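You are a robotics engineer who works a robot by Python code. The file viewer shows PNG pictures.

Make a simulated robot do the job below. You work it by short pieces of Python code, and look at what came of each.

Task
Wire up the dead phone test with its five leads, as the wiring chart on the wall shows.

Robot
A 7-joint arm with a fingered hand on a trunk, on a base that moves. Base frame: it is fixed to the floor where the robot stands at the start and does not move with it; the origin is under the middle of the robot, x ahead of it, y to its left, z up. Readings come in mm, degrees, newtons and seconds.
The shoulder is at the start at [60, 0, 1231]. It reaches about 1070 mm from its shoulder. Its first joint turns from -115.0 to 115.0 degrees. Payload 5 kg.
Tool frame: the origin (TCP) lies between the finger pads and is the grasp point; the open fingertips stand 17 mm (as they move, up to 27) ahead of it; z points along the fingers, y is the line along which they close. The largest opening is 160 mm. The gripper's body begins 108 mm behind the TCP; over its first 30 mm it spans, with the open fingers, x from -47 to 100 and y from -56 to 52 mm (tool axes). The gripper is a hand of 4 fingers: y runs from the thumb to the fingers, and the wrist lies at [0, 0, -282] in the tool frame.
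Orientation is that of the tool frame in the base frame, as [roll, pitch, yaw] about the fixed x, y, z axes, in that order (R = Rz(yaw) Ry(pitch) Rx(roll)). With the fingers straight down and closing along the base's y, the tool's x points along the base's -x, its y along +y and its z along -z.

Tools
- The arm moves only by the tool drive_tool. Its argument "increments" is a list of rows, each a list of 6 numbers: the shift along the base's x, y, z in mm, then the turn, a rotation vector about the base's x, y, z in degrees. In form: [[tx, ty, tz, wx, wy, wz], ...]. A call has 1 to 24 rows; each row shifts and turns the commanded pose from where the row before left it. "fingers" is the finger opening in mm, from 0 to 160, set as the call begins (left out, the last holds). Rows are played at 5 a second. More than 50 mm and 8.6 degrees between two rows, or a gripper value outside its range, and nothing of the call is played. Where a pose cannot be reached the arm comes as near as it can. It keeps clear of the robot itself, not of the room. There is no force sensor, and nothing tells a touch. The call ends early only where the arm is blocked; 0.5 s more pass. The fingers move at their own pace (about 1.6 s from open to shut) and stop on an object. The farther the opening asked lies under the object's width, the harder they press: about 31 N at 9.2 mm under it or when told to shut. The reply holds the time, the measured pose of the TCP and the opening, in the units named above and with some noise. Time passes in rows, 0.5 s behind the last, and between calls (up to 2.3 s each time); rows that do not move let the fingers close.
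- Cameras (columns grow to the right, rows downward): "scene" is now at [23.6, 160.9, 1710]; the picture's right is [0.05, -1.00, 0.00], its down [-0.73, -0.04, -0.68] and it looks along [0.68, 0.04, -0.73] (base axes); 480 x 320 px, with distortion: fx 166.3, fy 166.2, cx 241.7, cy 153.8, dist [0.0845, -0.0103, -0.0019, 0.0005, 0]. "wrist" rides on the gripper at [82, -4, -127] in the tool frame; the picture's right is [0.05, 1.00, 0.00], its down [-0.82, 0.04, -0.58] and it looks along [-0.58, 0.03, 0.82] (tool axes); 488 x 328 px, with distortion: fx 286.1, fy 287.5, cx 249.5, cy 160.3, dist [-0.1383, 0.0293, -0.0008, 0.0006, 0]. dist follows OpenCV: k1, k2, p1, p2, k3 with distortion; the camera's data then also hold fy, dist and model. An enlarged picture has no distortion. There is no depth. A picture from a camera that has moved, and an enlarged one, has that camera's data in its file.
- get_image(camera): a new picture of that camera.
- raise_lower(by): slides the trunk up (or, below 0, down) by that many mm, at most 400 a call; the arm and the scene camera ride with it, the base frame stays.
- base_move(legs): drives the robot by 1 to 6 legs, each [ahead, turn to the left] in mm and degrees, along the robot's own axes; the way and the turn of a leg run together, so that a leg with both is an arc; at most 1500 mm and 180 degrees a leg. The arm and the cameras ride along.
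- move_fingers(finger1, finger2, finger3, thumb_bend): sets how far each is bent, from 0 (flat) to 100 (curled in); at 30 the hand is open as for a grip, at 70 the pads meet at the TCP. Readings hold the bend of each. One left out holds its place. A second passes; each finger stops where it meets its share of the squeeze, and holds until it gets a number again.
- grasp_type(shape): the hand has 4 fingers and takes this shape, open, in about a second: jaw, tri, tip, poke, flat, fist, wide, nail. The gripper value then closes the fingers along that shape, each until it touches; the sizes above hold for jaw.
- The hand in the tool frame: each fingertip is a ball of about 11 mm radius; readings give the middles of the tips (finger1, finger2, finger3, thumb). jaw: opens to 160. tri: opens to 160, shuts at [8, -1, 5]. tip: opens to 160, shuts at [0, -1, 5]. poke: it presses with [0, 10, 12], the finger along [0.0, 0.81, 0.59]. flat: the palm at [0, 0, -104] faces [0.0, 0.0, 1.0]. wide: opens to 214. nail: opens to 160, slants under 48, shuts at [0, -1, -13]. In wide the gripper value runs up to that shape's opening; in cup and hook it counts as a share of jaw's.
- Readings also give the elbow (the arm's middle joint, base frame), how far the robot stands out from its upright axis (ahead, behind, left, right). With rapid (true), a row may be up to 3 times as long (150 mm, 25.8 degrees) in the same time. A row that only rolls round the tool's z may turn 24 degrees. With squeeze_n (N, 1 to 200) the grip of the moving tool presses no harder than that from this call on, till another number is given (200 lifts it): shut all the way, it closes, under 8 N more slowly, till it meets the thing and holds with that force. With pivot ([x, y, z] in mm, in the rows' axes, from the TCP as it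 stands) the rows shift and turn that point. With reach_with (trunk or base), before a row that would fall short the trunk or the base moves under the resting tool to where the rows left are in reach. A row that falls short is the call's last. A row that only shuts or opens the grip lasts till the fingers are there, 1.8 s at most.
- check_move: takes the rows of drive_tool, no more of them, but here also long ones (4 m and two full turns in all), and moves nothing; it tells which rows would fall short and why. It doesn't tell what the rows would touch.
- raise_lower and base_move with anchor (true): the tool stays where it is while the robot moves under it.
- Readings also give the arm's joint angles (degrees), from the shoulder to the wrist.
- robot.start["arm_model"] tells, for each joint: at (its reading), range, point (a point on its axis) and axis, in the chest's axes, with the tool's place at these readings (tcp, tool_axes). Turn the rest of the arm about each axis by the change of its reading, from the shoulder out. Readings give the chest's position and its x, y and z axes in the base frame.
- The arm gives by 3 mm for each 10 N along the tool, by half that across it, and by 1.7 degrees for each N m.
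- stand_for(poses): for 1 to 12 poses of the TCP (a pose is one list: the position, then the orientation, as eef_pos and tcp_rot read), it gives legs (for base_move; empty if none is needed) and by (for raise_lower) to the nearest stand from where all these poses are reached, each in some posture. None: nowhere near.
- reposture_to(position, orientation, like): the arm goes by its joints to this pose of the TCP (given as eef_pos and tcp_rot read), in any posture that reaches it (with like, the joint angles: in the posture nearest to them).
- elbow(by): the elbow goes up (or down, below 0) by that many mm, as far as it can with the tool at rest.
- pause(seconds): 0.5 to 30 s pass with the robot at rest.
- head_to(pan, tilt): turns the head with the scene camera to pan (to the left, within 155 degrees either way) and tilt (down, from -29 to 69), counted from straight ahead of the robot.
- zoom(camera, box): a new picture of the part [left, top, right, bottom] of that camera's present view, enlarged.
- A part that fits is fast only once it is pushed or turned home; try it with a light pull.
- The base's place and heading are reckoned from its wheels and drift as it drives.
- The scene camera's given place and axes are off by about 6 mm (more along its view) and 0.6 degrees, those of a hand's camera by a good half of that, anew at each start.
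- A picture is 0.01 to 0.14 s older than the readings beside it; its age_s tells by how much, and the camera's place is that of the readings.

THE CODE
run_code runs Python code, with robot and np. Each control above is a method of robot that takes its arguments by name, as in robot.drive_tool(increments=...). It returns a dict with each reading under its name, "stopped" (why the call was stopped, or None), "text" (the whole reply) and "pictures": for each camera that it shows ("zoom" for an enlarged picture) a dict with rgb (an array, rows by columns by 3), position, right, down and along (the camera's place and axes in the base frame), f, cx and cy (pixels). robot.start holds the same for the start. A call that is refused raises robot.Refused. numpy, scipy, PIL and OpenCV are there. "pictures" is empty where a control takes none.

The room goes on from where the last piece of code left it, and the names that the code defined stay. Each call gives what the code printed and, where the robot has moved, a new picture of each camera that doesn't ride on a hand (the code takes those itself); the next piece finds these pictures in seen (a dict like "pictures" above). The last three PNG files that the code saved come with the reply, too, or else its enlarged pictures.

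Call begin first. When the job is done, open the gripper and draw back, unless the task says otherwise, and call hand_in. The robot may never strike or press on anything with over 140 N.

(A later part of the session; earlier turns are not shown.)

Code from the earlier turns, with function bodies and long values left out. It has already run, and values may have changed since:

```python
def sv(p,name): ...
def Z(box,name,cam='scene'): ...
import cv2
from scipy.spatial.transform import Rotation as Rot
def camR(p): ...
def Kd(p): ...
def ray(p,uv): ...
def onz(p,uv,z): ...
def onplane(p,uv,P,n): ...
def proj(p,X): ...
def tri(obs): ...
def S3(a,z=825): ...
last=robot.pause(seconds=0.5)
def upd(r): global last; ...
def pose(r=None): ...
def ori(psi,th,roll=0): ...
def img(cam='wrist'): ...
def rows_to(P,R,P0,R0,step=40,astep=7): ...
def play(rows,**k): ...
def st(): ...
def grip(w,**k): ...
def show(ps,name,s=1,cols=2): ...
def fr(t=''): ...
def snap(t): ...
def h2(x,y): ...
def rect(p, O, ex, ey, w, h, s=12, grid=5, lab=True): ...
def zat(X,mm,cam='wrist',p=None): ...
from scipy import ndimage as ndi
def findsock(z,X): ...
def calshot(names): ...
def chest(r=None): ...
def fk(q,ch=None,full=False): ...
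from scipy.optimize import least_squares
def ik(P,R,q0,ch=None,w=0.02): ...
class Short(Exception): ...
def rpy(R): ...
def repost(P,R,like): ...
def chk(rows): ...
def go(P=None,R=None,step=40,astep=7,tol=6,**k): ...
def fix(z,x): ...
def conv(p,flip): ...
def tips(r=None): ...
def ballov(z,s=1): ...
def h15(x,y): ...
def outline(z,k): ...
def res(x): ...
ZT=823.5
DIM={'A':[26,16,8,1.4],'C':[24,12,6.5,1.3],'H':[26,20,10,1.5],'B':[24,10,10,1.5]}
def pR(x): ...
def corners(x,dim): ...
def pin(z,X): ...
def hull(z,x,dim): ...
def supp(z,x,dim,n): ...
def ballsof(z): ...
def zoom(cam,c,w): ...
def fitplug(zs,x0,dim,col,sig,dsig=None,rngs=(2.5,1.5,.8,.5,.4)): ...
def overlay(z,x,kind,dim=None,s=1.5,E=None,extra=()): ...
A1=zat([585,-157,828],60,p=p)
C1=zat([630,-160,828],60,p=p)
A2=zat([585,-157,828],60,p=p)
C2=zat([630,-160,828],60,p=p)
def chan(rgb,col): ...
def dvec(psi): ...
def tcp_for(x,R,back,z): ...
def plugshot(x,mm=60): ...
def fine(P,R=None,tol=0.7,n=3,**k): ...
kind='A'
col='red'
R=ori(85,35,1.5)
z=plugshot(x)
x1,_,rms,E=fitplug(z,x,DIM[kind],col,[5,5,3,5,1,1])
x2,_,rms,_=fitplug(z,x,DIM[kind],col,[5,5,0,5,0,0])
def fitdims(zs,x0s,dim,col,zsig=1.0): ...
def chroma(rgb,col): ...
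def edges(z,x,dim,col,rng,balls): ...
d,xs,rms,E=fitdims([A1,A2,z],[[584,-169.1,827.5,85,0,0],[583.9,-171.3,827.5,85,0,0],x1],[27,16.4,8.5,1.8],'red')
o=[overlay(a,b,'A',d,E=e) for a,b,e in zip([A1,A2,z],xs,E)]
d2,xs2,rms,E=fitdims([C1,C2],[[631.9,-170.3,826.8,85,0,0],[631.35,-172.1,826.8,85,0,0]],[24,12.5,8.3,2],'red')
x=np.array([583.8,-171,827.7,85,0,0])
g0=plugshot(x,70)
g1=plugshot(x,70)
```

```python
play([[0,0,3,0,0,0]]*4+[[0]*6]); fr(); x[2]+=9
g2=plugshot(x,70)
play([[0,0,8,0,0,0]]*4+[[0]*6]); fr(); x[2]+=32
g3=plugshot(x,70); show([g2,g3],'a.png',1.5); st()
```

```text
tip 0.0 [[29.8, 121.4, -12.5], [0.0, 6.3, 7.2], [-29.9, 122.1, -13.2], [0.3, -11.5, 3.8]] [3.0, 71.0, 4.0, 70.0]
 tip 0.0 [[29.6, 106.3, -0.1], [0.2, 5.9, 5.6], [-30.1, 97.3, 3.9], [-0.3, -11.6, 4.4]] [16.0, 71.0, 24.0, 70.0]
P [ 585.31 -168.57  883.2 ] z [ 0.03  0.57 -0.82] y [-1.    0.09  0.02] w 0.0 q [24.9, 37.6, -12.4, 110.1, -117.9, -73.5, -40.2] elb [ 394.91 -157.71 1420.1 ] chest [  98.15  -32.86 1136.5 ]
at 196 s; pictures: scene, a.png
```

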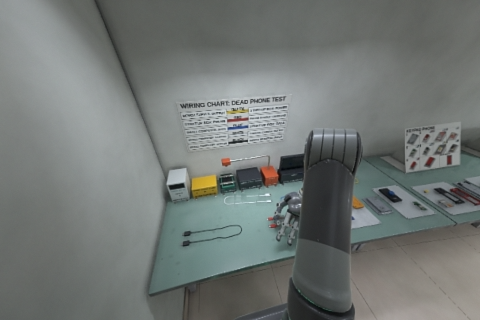

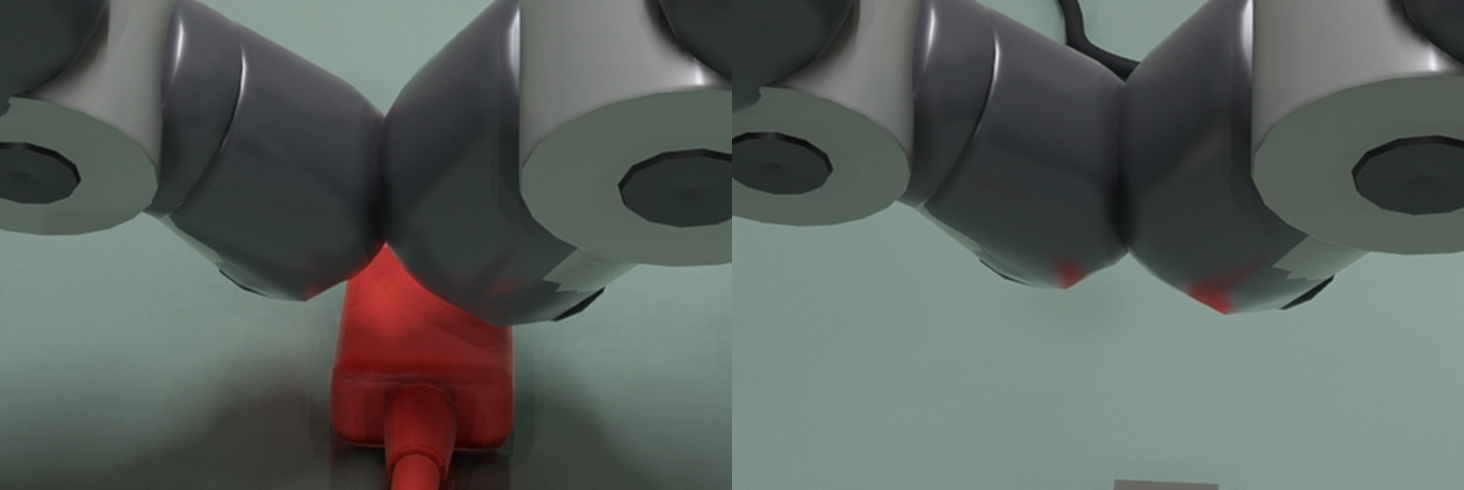

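```python
DIM['A']=[27.3,16.5,8.7,2.3]; DIM['C']=[24.3,12.6,7.9,2.3]
def locate(x,kind,col,mm=60,rngs=(4,2.5,1.5,.8,.5),sig=(8,8,1,8,0,0)):
    x=np.array(x,float); x[2]=ZT+DIM[kind][2]/2; x[4:]=0
    z=plugshot(x,mm); x1,_,rms,E=fitplug(z,x,DIM[kind],col,list(sig),rngs=rngs)
    return x1,rms,overlay(z,x1,kind,E=E[0])
def down(n=6,d=1.5):
    # lower until the arm stops following
    for i in range(n):
        play([[0,0,-d,0,0,0]])
    return pose()[0][2]
grip(27,squeeze_n=200); R=ori(85,30,0); x=np.array([585,-171,827.7,85,0,0])
go(tcp_for(x,R,6,856),R)
x,rms,o=locate(x,'A','red'); print(x,rms)
R=ori(x[3],30,-0.5)
print(fine(tcp_for(x,R,8,842.5),R)); play([[0,0,-2,0,0,0]]*3+[[0]*6]); st()
g0=plugshot(x,70)
grip(0,squeeze_n=5); upd(robot.pause(seconds=1.5)); fr(); st()
g1=plugshot(x,70)
play([[0,0,4,0,0,0]]*4+[[0]*6]); fr(); x[2]+=10
g2=plugshot(x,70)
show([o,overlay(g0,x-[0,0,10,0,0,0],'A'),overlay(g1,x-[0,0,10,0,0,0],'A'),overlay(g2,x,'A')],'a.png')
```

```text
[ 588.72 -173.27  828.28   83.81    0.      0.  ] 0.037470473766288814
[ 0.32 -0.33  0.2 ]
P [ 587.43 -166.96  840.  ] z [ 0.06  0.5  -0.86] y [-0.99  0.1  -0.01] w 26.7 q [23.6, 40.0, -11.5, 112.6, -118.7, -61.9, -46.7] elb [ 410.94 -155.14 1409.9 ] chest [  97.89  -32.67 1136.4 ]
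 tip 7.6 [[30.6, 111.5, -5.1], [0.0, 9.9, 5.9], [-29.8, 100.6, 2.1], [-0.5, -20.4, 4.2]] [14.0, 70.0, 22.0, 67.0]
P [ 588.67 -168.95  840.4 ] z [ 0.06  0.5  -0.87] y [-0.99  0.11 -0.  ] w 7.6 q [23.3, 40.0, -11.8, 112.3, -119.1, -62.2, -45.8] elb [ 407.55 -151.07 1408.3 ] chest [  97.89  -32.67 1136.4 ]
 tip 0.0 [[30.5, 123.9, -14.6], [-0.3, 8.3, 7.9], [-29.7, 123.7, -14.6], [0.0, -12.2, 4.7]] [2.0, 71.0, 3.0, 70.0]
at 204 s; pictures: scene, a.png
```

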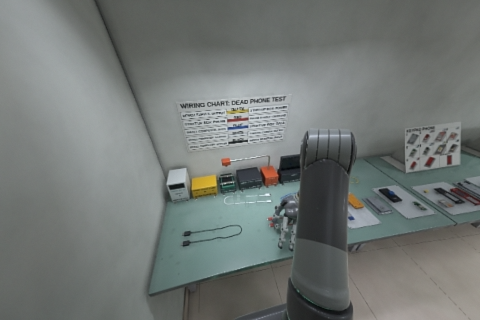

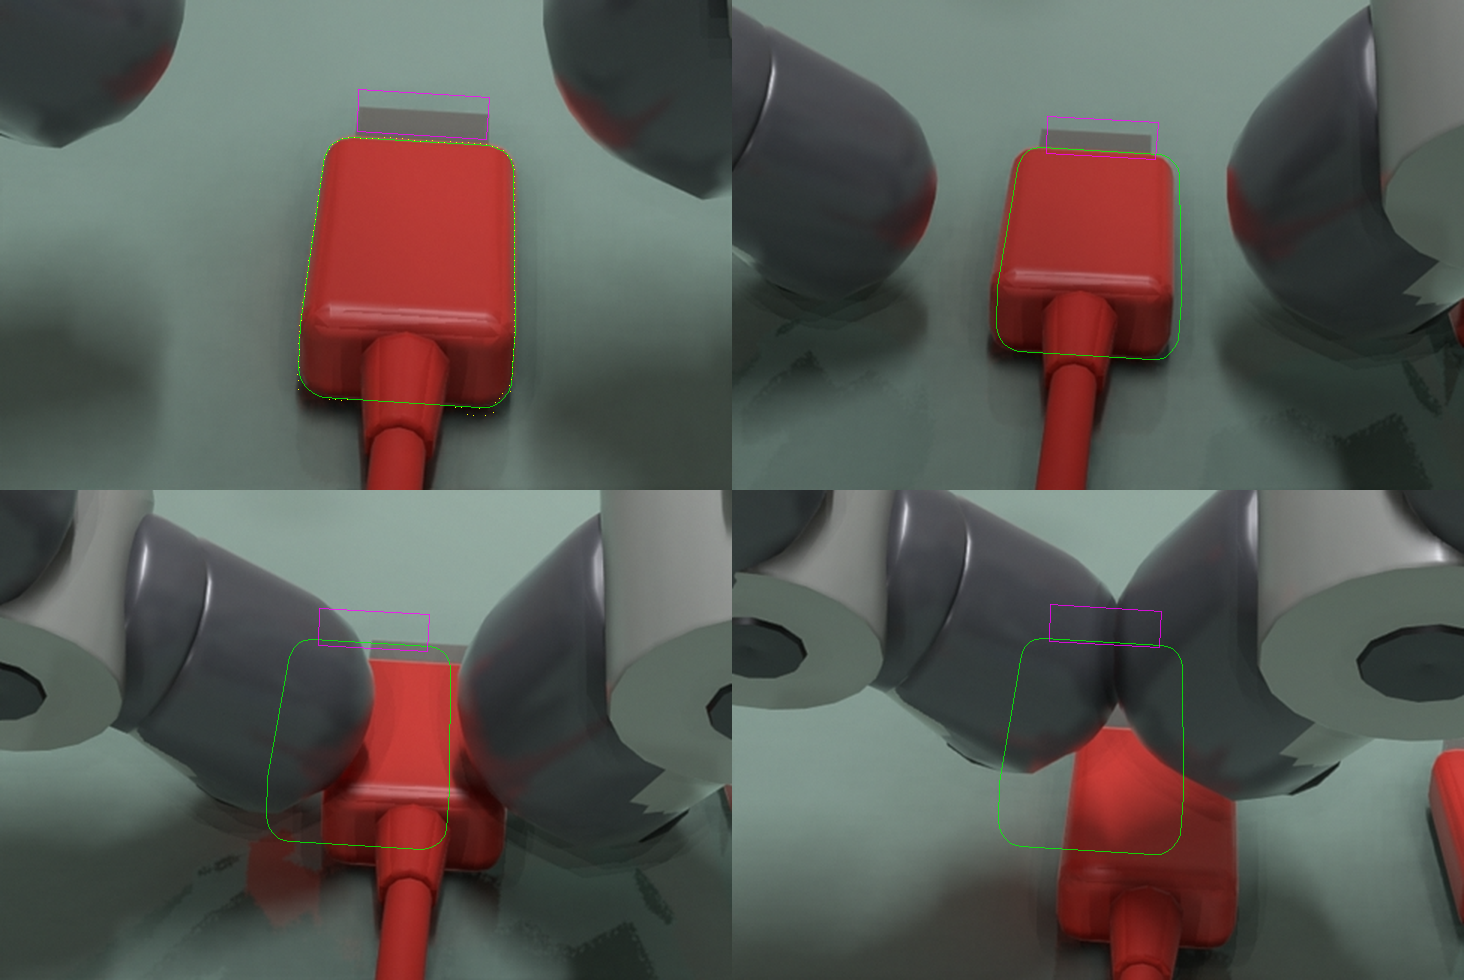

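```python
grip(27,squeeze_n=200); go(pose()[0]+[0,0,30],ori(84,0)); upd(robot.grasp_type(shape='nail')); grip(27); upd(robot.pause(seconds=.5)); fr()
def tcp_for(x,R,back,z,zc=-13):
    P=x[:3]+dvec(x[3])*back-R@np.array([0,0,zc]); P[2]=z; return P
x=np.array([592,-173,827.7,84,0,0]); R=ori(84,0)
go(tcp_for(x,R,7,845),R)
x,rms,o=locate(x,'A','red'); print(x,rms)
R=ori(x[3],0)
print(fine(tcp_for(x,R,7,829),R))
for i in range(6):
    play([[0,0,-1.5,0,0,0]]); print(829-1.5*(i+1),pose()[0],tips()[:,2],last['width'],np.degrees(np.arcsin(pose()[1][2,1])).round(2))
g0=plugshot(x,70)
show([o,overlay(g0,x,'A')],'a.png')
```

```text
nail 28.2 [[29.6, 124.7, -15.2], [0.1, 24.6, -10.8], [-29.7, 123.7, -14.6], [0.2, -26.8, -14.0]] [1.0, 68.0, 2.0, 54.0]
[ 591.9  -172.32  828.75   83.33    0.      0.  ] 0.05420978018863504
[-0.72  1.27  0.6 ]
827.5 [ 592.11 -166.2   827.  ] [842.52 837.84 841.71 840.95] 28.2 0.1
826.0 [ 592.59 -166.04  825.9 ] [841.42 836.74 840.61 839.85] 28.2 0.1
824.5 [ 591.48 -167.46  826.1 ] [841.45 836.9  840.54 839.5 ] 28.2 0.0
823.0 [ 592.74 -166.2   825.7 ] [840.79 836.46 839.98 839.15] 28.3 -0.1
821.5 [ 593.06 -166.2   825.5 ] [840.37 836.21 839.56 838.99] 28.2 -0.2
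820.0 [ 593.88 -166.57  823.9 ] [838.22 834.49 837.21 838.62] 27.7 -0.5
at 216 s; pictures: scene, a.png
```

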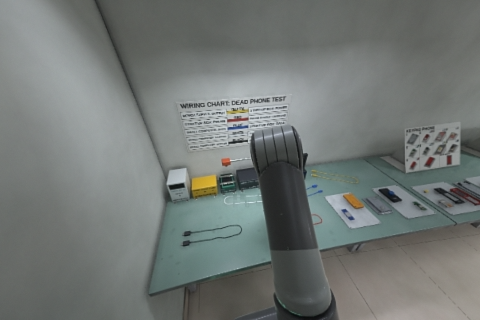

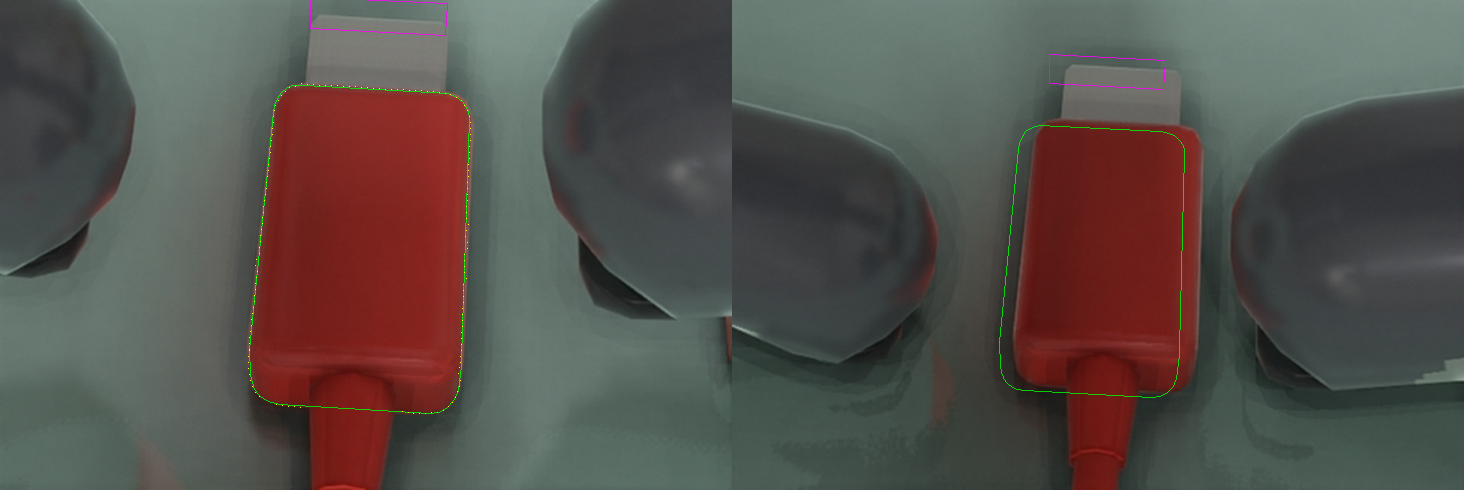

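```python
play([[0,0,1.5,0,0,0]])
grip(0,squeeze_n=5); upd(robot.pause(seconds=1.0)); fr(); st()
g1=plugshot(x,70)
play([[0,0,8,0,0,0]]*2+[[0]*6]); fr(); x[2]+=12
g2=plugshot(x,70)
play([[0,0,8,0,0,0]]*4+[[0]*6]); fr(); x[2]+=32
g3=plugshot(x,70); st()
show([g1,g2,g3,img()],'a.png',1.5)
```

```text
nail 8.1 [[29.5, 107.6, -2.3], [-0.4, 12.7, -12.6], [-30.1, 108.0, -3.2], [-0.1, -20.0, -13.2]] [16.0, 73.0, 17.0, 57.0]
P [ 591.13 -165.66  824.4 ] z [-0.02 -0.   -1.  ] y [-0.99  0.12  0.02] w 8.1 q [-5.3, 36.0, -25.0, 120.0, -142.7, -35.7, -25.0] elb [ 416.39  -25.96 1428.7 ] chest [  97.17  -32.95 1138.1 ]
 nail 8.0 [[29.7, 100.9, 1.5], [0.2, 13.0, -10.9], [-29.2, 101.0, 1.9], [0.6, -18.0, -13.9]] [22.0, 73.0, 22.0, 57.0]
 nail 8.0 [[29.7, 100.9, 1.5], [0.2, 13.0, -10.9], [-29.2, 101.0, 1.9], [0.6, -18.0, -13.9]] [22.0, 73.0, 22.0, 57.0]
P [ 594.29 -165.02  870.1 ] z [-0. -0. -1.] y [-0.99  0.11 -0.  ] w 8.0 q [-8.6, 30.2, -28.9, 120.6, -144.8, -40.4, -21.1] elb [ 387.9   -21.01 1454.5 ] chest [  97.48  -32.95 1138.1 ]
at 221 s; pictures: scene, a.png
```

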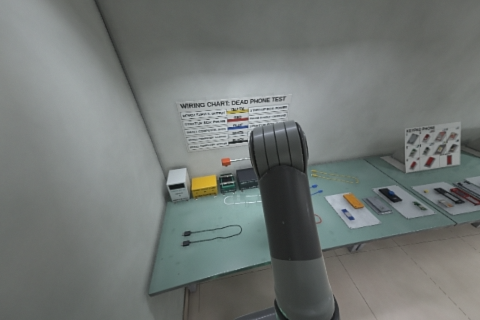

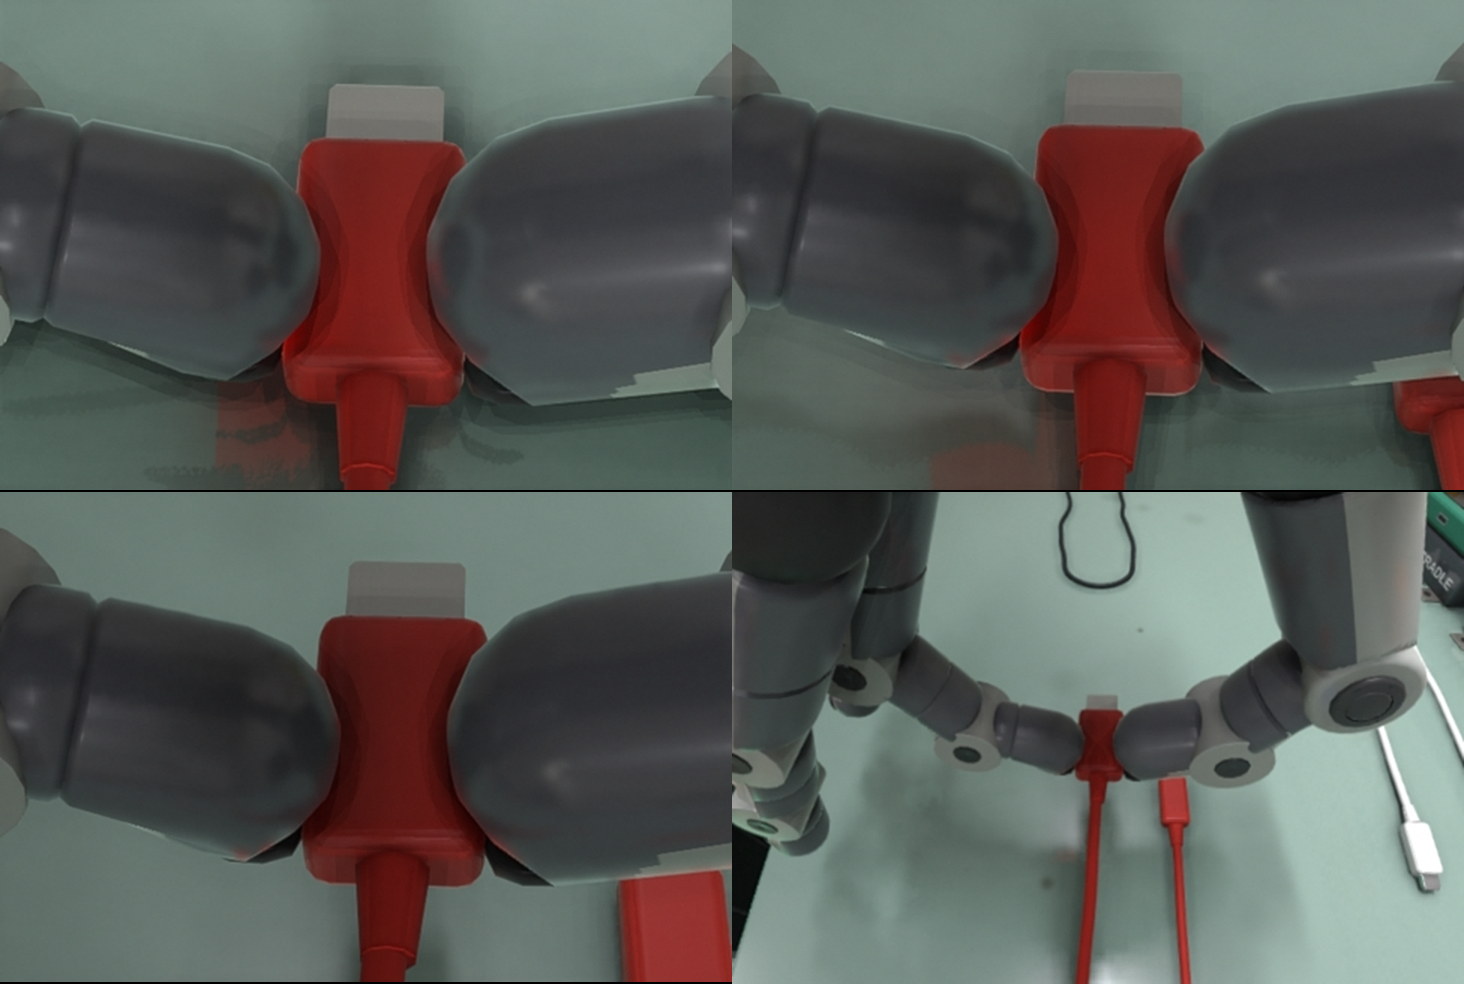

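```python
r=upd(robot.move_fingers(finger1=0,finger3=0)); fr('flat'); g1=plugshot(x,70)
upd(robot.pause(seconds=3)); fr('3s'); g2=plugshot(x,70)
grip(0,squeeze_n=10); upd(robot.pause(seconds=1)); fr('10N'); g3=plugshot(x,70)
r=upd(robot.move_fingers(finger1=0,finger3=0)); fr('flat'); upd(robot.pause(seconds=3)); g4=plugshot(x,70); fr()
show([g1,g2,g3,g4],'a.png',1.5)
```

```text
flat fingers 118.6 [[30.2, 111.2, -3.8], [0.2, 13.0, -10.9], [-30.6, 110.8, -4.2], [0.6, -18.0, -13.9]] [14.0, 73.0, 14.0, 57.0]
3s fingers 119.5 [[30.7, 112.5, -4.1], [0.2, 13.0, -10.9], [-30.5, 112.3, -5.5], [0.6, -18.0, -13.9]] [13.0, 73.0, 13.0, 57.0]
10N nail 7.0 [[30.3, 96.2, 3.2], [0.2, 13.0, -10.9], [-31.2, 95.5, 4.7], [0.1, -18.5, -13.1]] [26.0, 73.0, 26.0, 58.0]
flat fingers 119.0 [[30.6, 111.7, -5.1], [0.2, 13.0, -10.9], [-30.2, 111.1, -4.8], [0.1, -18.5, -13.1]] [14.0, 73.0, 14.0, 58.0]
 fingers 120.9 [[29.9, 112.7, -6.2], [0.2, 13.0, -10.9], [-29.8, 113.2, -5.6], [0.1, -18.5, -13.1]] [12.0, 73.0, 12.0, 58.0]
at 231 s; pictures: scene, a.png
```

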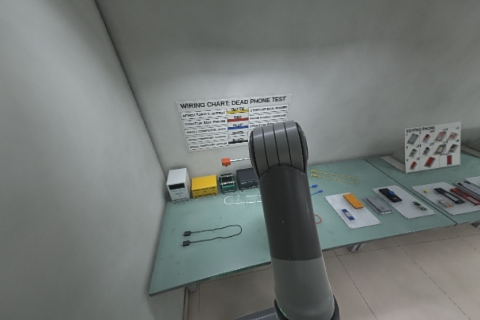

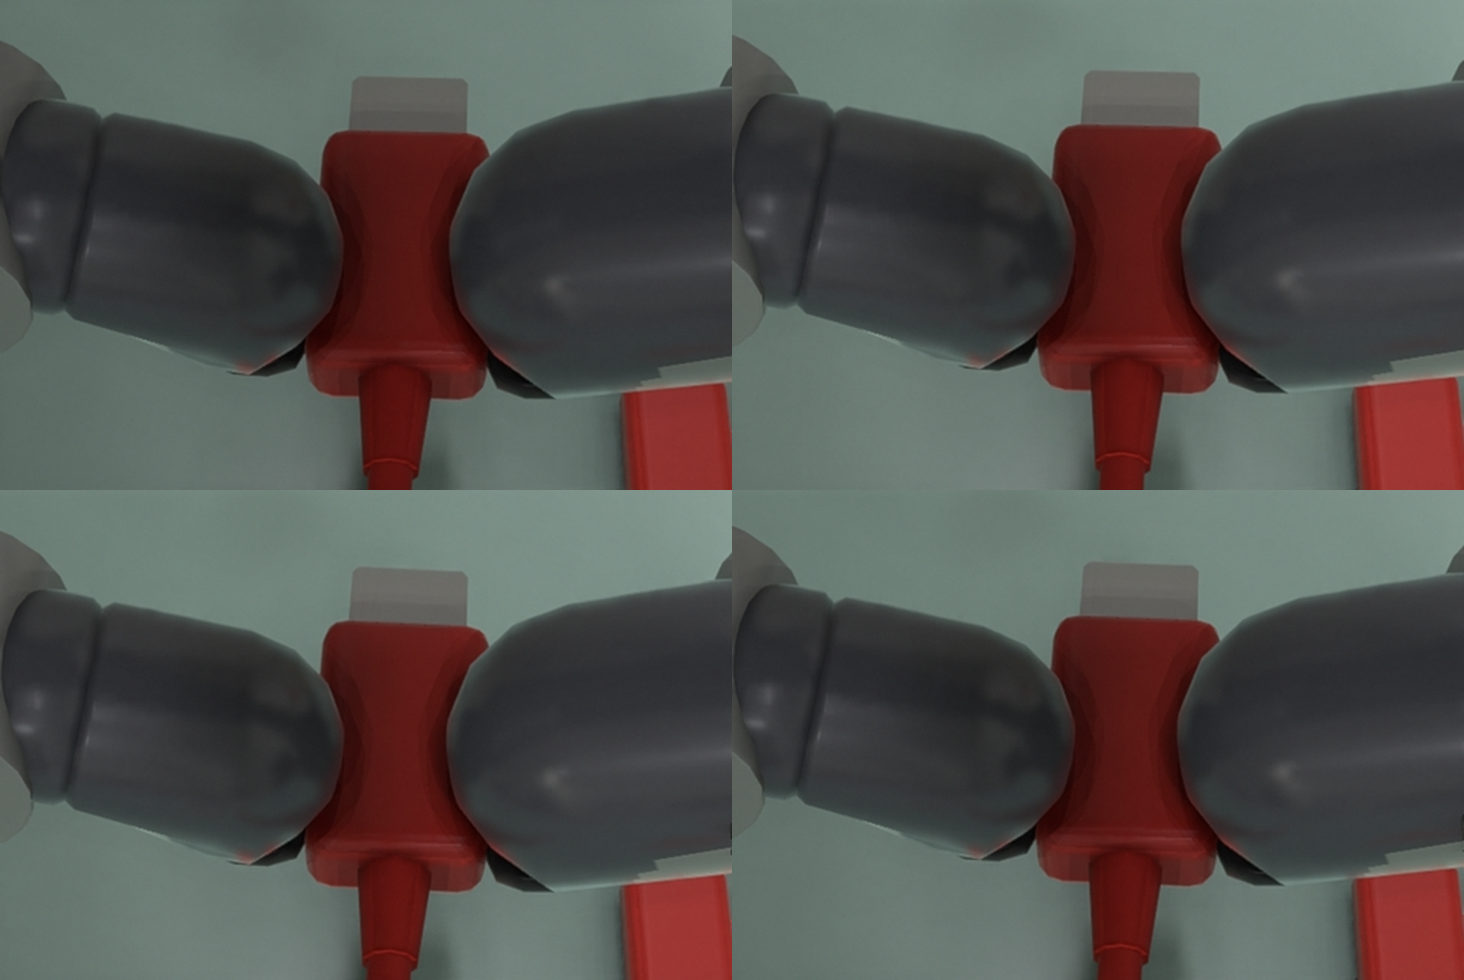

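```python
go(pose()[0]-[0,0,22]); x[2]-=22
gs=[]
for wd,sq in ((0,20),(0,200),(2,200),(4,200),(6,200)):
    grip(wd,squeeze_n=sq); upd(robot.pause(seconds=1.5)); fr((wd,sq)); gs.append(plugshot(x,70))
upd(robot.move_fingers(finger1=0,finger3=0)); fr('flat'); gs.append(plugshot(x,70))
show(gs,'a.png',1,3)
```

```text
(0, 20) nail 5.2 [[30.4, 98.5, 4.8], [0.2, 13.0, -10.9], [-30.0, 98.0, 4.1], [0.1, -18.5, -13.1]] [24.0, 73.0, 24.0, 58.0]
(0, 200) nail 4.1 [[30.3, 95.0, 4.7], [0.2, 13.0, -10.9], [-29.6, 95.2, 5.6], [0.2, -17.3, -12.5]] [27.0, 73.0, 27.0, 59.0]
(2, 200) nail 4.1 [[30.3, 95.0, 4.7], [0.2, 13.0, -10.9], [-29.6, 95.2, 5.6], [0.2, -17.3, -12.5]] [27.0, 73.0, 27.0, 59.0]
(4, 200) nail 6.2 [[30.3, 95.0, 4.7], [0.1, 13.9, -10.2], [-29.6, 95.2, 5.6], [0.3, -17.9, -13.2]] [27.0, 73.0, 27.0, 59.0]
(6, 200) nail 6.2 [[30.6, 124.1, -14.5], [-0.2, 13.2, -12.1], [-29.3, 125.1, -14.6], [-0.3, -15.2, -14.9]] [2.0, 73.0, 1.0, 60.0]
flat fingers 130.4 [[30.0, 126.0, -16.6], [-0.2, 13.2, -12.1], [-29.7, 125.7, -15.4], [-0.3, -15.2, -14.9]] [0.0, 73.0, 0.0, 60.0]
at 243 s; pictures: scene, a.png
```

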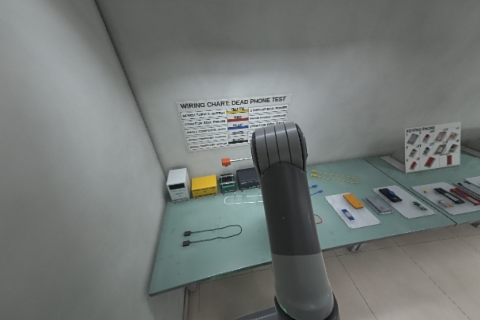

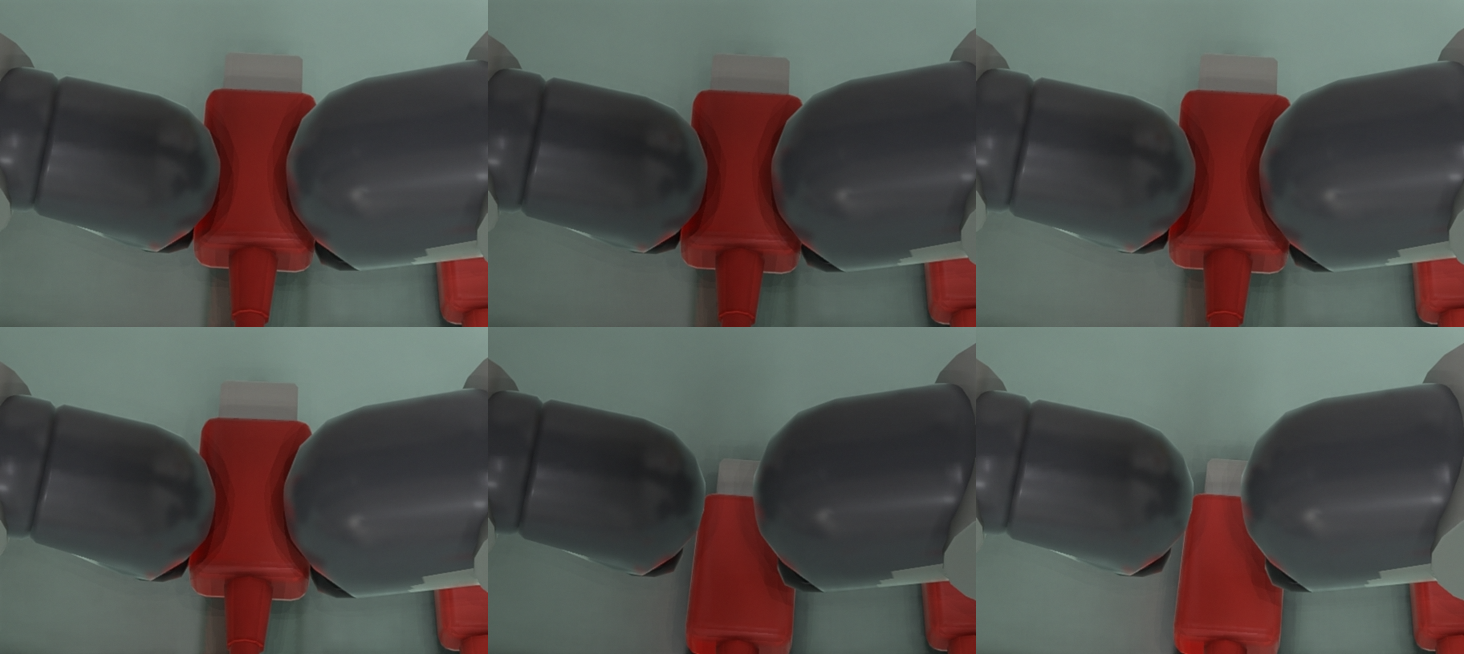

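```python
grip(27,squeeze_n=200)
x=np.array([594,-172,827.7,84,0,0]); R=ori(84,20)
go(tcp_for(x,R,7,852),R)
x,rms,o=locate(x,'A','red'); print(x,rms)
R=ori(x[3],20,1.5)
print(fine(tcp_for(x,R,4,832),R))
for i in range(6):
    play([[0,0,-1.5,0,0,0]]); print(832-1.5*(i+1),pose()[0],tips()[:,2],last['width'],np.degrees(np.arcsin(pose()[1][2,1])).round(2),last['bend'])
g0=plugshot(x,70)
show([o,overlay(g0,x,'A'),img()],'a.png')
```

```text
[ 593.6  -171.36  828.08   81.56    0.      0.  ] 0.024668220557508513
[ 0.39  0.01 -0.4 ]
830.5 [ 593.91 -163.32  831.1 ] [838.56 842.37 856.55 844.16] 26.8 1.41 [2.0, 69.0, 2.0, 53.0]
829.0 [ 594.99 -164.52  829.4 ] [836.86 840.67 854.85 842.46] 26.8 1.41 [2.0, 69.0, 2.0, 53.0]
827.5 [ 594.74 -164.96  827.7 ] [835.16 838.97 853.15 840.76] 27.2 1.41 [2.0, 69.0, 2.0, 53.0]
826.0 [ 594.83 -164.99  827.2 ] [834.45 838.43 852.45 840.3 ] 27.0 1.32 [2.0, 69.0, 2.0, 53.0]
824.5 [ 595.21 -164.17  825.4 ] [832.24 836.55 850.25 838.59] 26.9 1.13 [2.0, 69.0, 2.0, 54.0]
823.0 [ 595.91 -165.25  825.3 ] [831.94 836.41 849.95 838.47] 26.9 1.04 [2.0, 69.0, 2.0, 54.0]
at 252 s; pictures: scene, a.png
```

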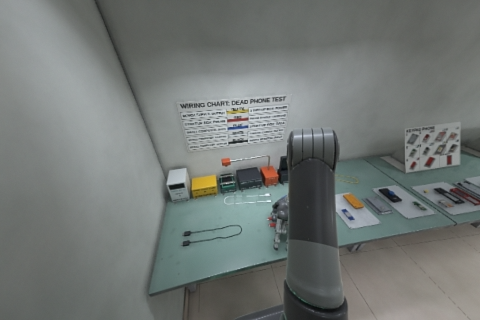

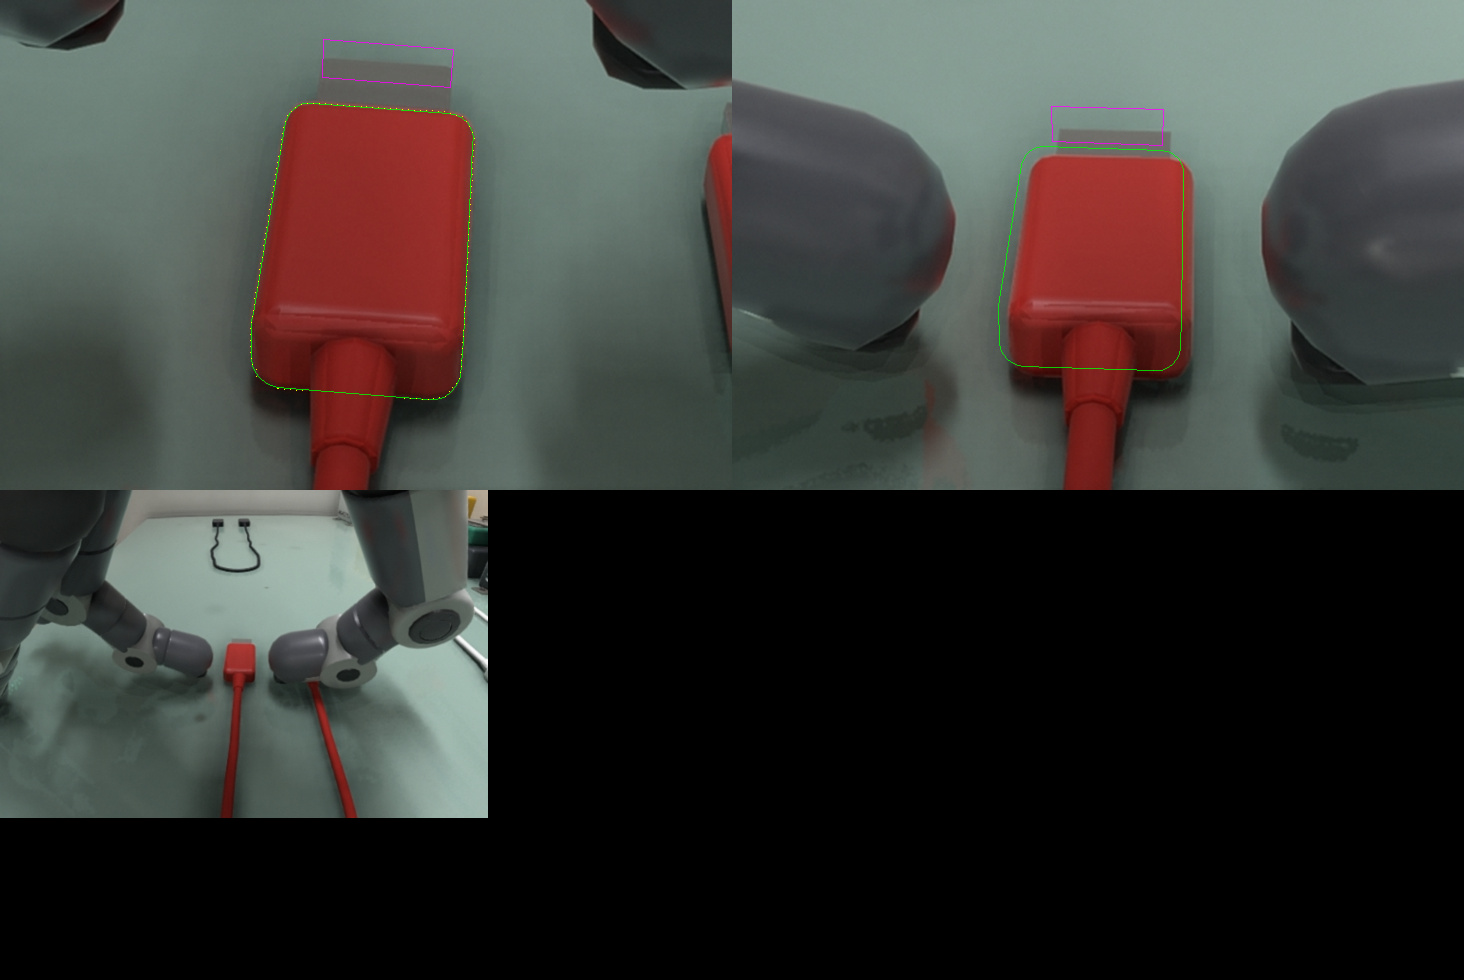

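```python
grip(5,squeeze_n=200); upd(robot.pause(seconds=1.0)); fr(); st()
g1=plugshot(x,70)
play([[0,0,5,0,0,0]]*3+[[0]*6]); fr(); x[2]+=12
g2=plugshot(x,70)
upd(robot.move_fingers(finger1=0,finger3=0)); fr('flat'); 
g3=plugshot(x,70); st()
show([g1,g2,g3],'a.png',1.5)
```

```text
nail 3.0 [[29.9, 116.2, -8.6], [-0.3, 4.2, -20.9], [-30.1, 108.5, -2.1], [0.1, -18.0, -11.0]] [9.0, 79.0, 16.0, 60.0]
P [ 595.21 -166.38  828.3 ] z [ 0.02  0.33 -0.94] y [-0.99  0.15  0.03] w 3.0 q [15.4, 38.2, -14.1, 114.6, -126.8, -51.3, -38.0] elb [ 412.72 -115.58 1416.2 ] chest [  98.4   -33.05 1138.5 ]
 nail 4.7 [[29.8, 123.9, -15.6], [-0.1, 13.3, -10.7], [-30.0, 123.5, -14.8], [0.4, -15.1, -13.8]] [2.0, 73.0, 1.0, 60.0]
flat fingers 129.8 [[29.9, 125.7, -15.6], [-0.1, 13.3, -10.7], [-30.1, 124.4, -15.0], [0.4, -15.1, -13.8]] [0.0, 73.0, 1.0, 60.0]
P [ 594.42 -164.65  838.5 ] z [ 0.03  0.34 -0.94] y [-0.99  0.15  0.02] w 129.8 q [15.4, 36.7, -14.2, 115.2, -126.7, -51.9, -37.8] elb [ 411.17 -114.86 1423.1 ] chest [  99.    -32.19 1137.  ]
at 257 s; pictures: scene, a.png
```

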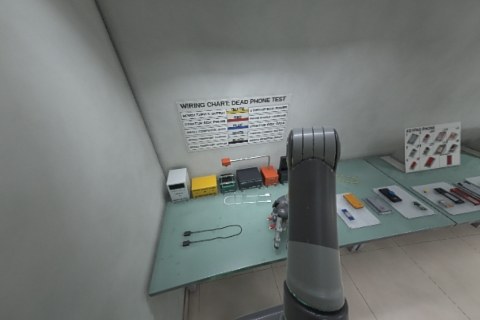

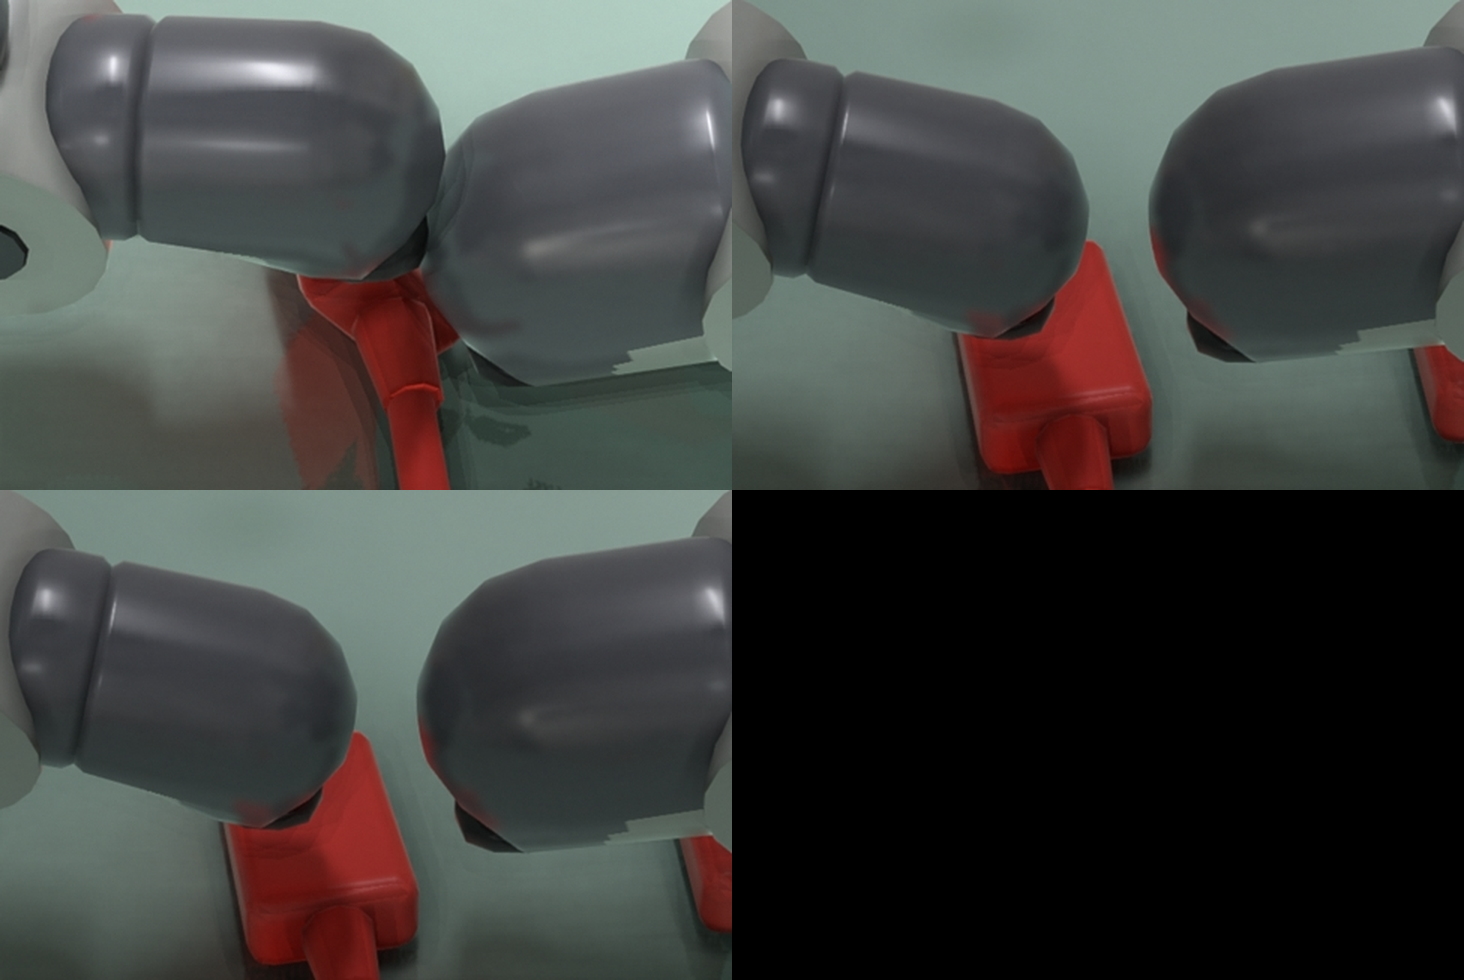

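```python
def rough(x,col,kind,mm=110):
    # coarse search by colour mask on the rectified table
    z=plugshot(x,mm); return rect(z,[x[0],x[1],ZT+DIM[kind][2]],[0,-1,0],[1,0,0],80,80,6,10)
grip(27,squeeze_n=200)
x=np.array([594,-172,827.7,90,0,0]); R=ori(90,0)
go(tcp_for(x,R,7,850),R)
show([rough(x,'red','A')],'a.png',1.5)
```

```text
at 259 s; pictures: scene, a.png
```

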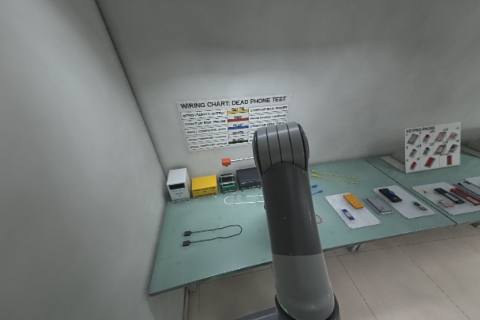

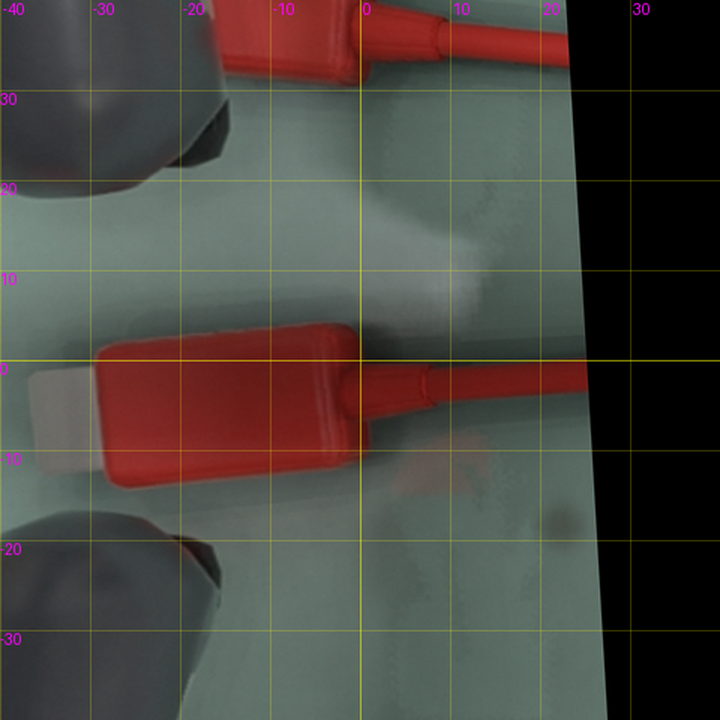

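```python
def ready(x,kind,col,back=5,th=0,roll=0,opn=None):
    x=np.array(x,float); R=ori(x[3],th,roll)
    if opn is None: opn=DIM[kind][1]+11
    if last['shape']!='nail' or abs(last['width']-opn)>3.5: grip(opn,squeeze_n=200)
    go(tcp_for(x,R,back,846),R)
    x,rms,o1=locate(x,kind,col); print('loc',x,rms)
    R=ori(x[3],th,roll); fine(tcp_for(x,R,back,836),R,n=2)
    x,rms,o2=locate(x,kind,col,rngs=(2,1,.6,.4)); print('loc',x,rms)
    R=ori(x[3],th,roll); print('resid',fine(tcp_for(x,R,back,829.5),R))
    return x,o2
def touch(zc=822.5):
    z0=pose()[0][2]; n=int(np.ceil((z0-zc)/2.5)); play([[0,0,float((zc-z0)/n),0,0,0]]*n+[[0]*6])
    print('touch z',pose()[0][2],'roll',np.degrees(np.arcsin(pose()[1][2,1])).round(2))
def close_lift(x,h=14,sq=5):
    grip(0,squeeze_n=sq); upd(robot.pause(seconds=0.7)); fr('shut'); g1=plugshot(x,70)
    play([[0,0,h/2,0,0,0]]*2+[[0]*6]); fr('lift'); x=x.copy(); x[2]+=h-3
    return x,g1,plugshot(x,70)
x,o=ready([590.5,-170.5,0,95,0,0],'A','red')
touch(); g0=plugshot(x,70)
x,g1,g2=close_lift(x)
grip(0,squeeze_n=200); upd(robot.pause(seconds=1)); fr('full')
upd(robot.move_fingers(finger1=0,finger3=0)); fr('flat'); upd(robot.pause(seconds=2)); fr('flat')
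g3=plugshot(x,70)
show([g0,g1,g2,g3],'a.png',1.5)
```

```text
loc [ 588.71 -170.47  828.59   95.63    0.      0.  ] 0.05035680356888789
loc [ 589.33 -170.36  828.18   95.38    0.      0.  ] 0.04495560766406025
resid [ 0.58  0.59 -1.2 ]
touch z 824.8 roll 0.2
shut nail 9.1 [[30.1, 107.6, -2.5], [0.4, 14.4, -12.3], [-29.8, 108.6, -2.2], [-0.5, -18.3, -14.0]] [16.0, 73.0, 16.0, 58.0]
lift nail 9.1 [[30.1, 102.0, 1.9], [0.4, 14.4, -12.3], [-30.1, 102.2, 1.8], [-0.5, -18.3, -14.0]] [21.0, 73.0, 21.0, 58.0]
full nail 5.4 [[29.5, 100.6, 2.3], [0.0, 14.4, -11.5], [-30.2, 101.0, 0.9], [-0.4, -17.9, -13.6]] [22.0, 73.0, 22.0, 58.0]
flat fingers 129.2 [[31.1, 122.4, -13.1], [0.0, 14.4, -11.5], [-30.3, 125.9, -16.0], [-0.4, -17.9, -13.6]] [2.0, 73.0, 1.0, 58.0]
flat fingers 131.9 [[30.2, 124.5, -15.2], [0.0, 14.4, -11.5], [-30.3, 125.9, -16.0], [-0.4, -17.9, -13.6]] [0.0, 73.0, 1.0, 58.0]
at 271 s; pictures: scene, a.png
```

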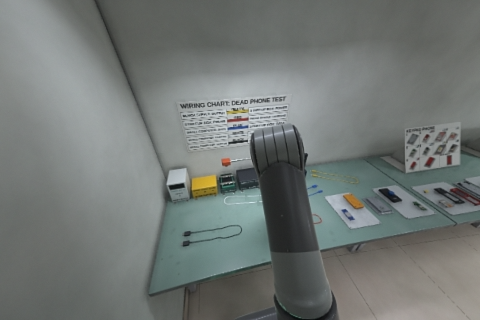

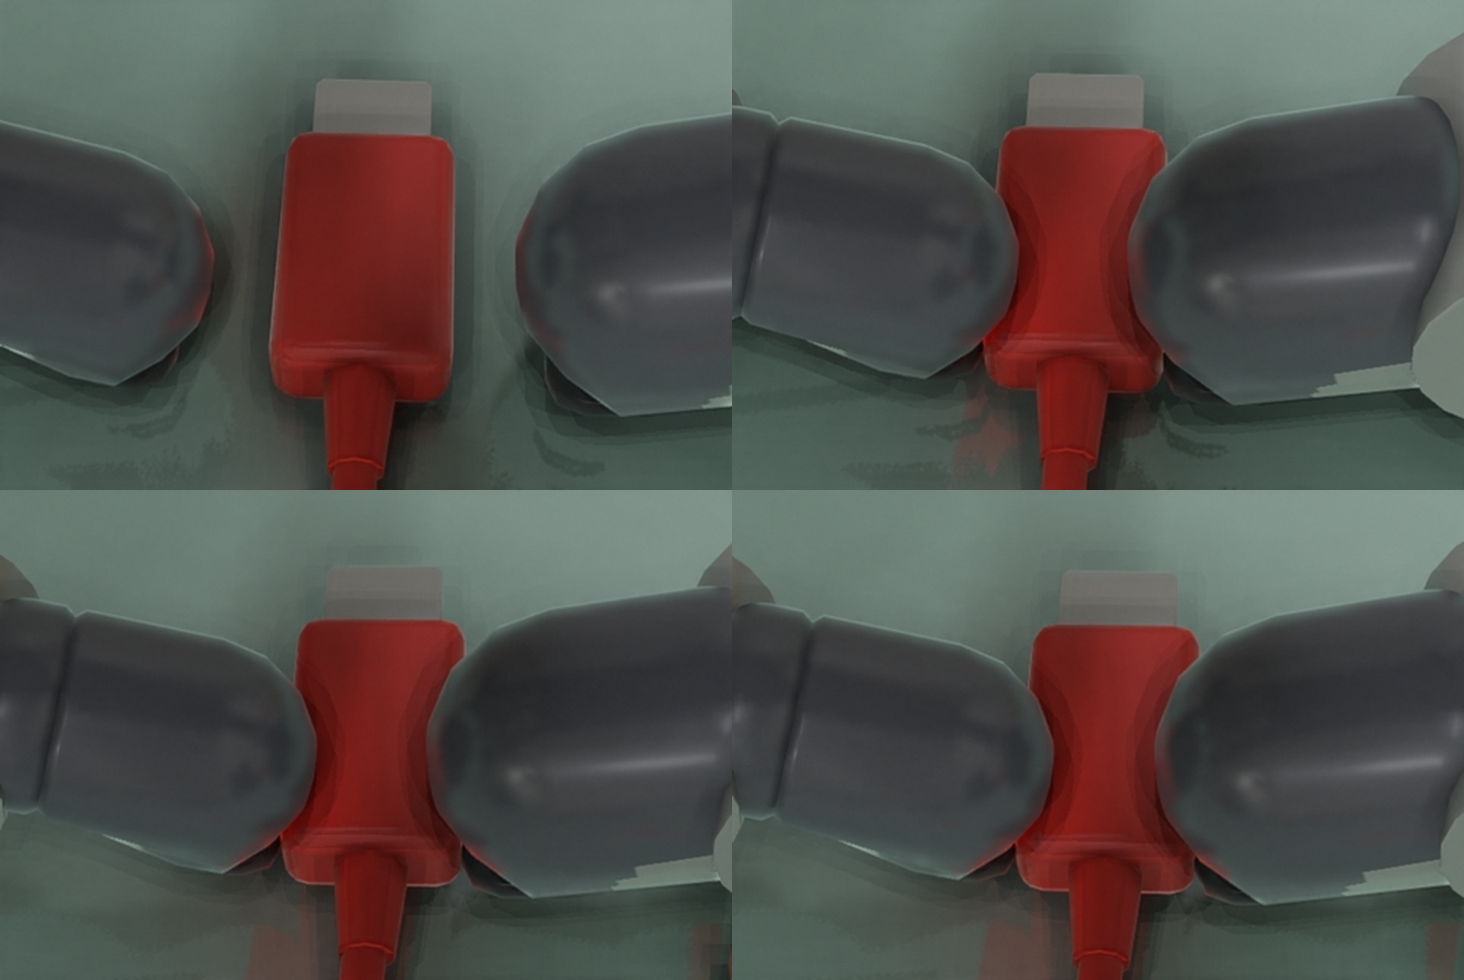

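```python
z=plugshot(x,45)
xh,_,rms,E=fitplug(z,x,DIM['A'],'red',[5,5,5,5,3,3]); print(xh,rms)
P,R=pose(); print('in tool',R.T@(xh[:3]-P), Rot.from_matrix(R.T@pR(xh)).as_euler('ZYX',degrees=True))
Rp=pR(xh)
show([overlay(z,xh,'A',E=E[0]),rect(z,xh[:3]+Rp@[32,0,2.25],-Rp[:,1],Rp[:,0],18,12,40,1)],'a.png')
p=img(); show(p,'b.png',2.5); pj=p
go(pose()[0]+[-45,0,5],ori(90,0))
def putdown(opn=27,zc=824.5):
    fine(np.r_[pose()[0][:2],830.],n=1); touch(zc); grip(opn,squeeze_n=200); play([[0,0,8,0,0,0]]*3)
putdown()
show(img(),'c.png',1.5)
```

```text
[ 590.72 -170.33  837.47   95.05    1.3    -1.92] 0.035559859144213585
in tool [ 5.84 -1.47 -2.17] [179.94   1.4  177.68]
touch z 826.0 roll 0.1
at 276 s; pictures: scene, a.png, b.png, c.png
```

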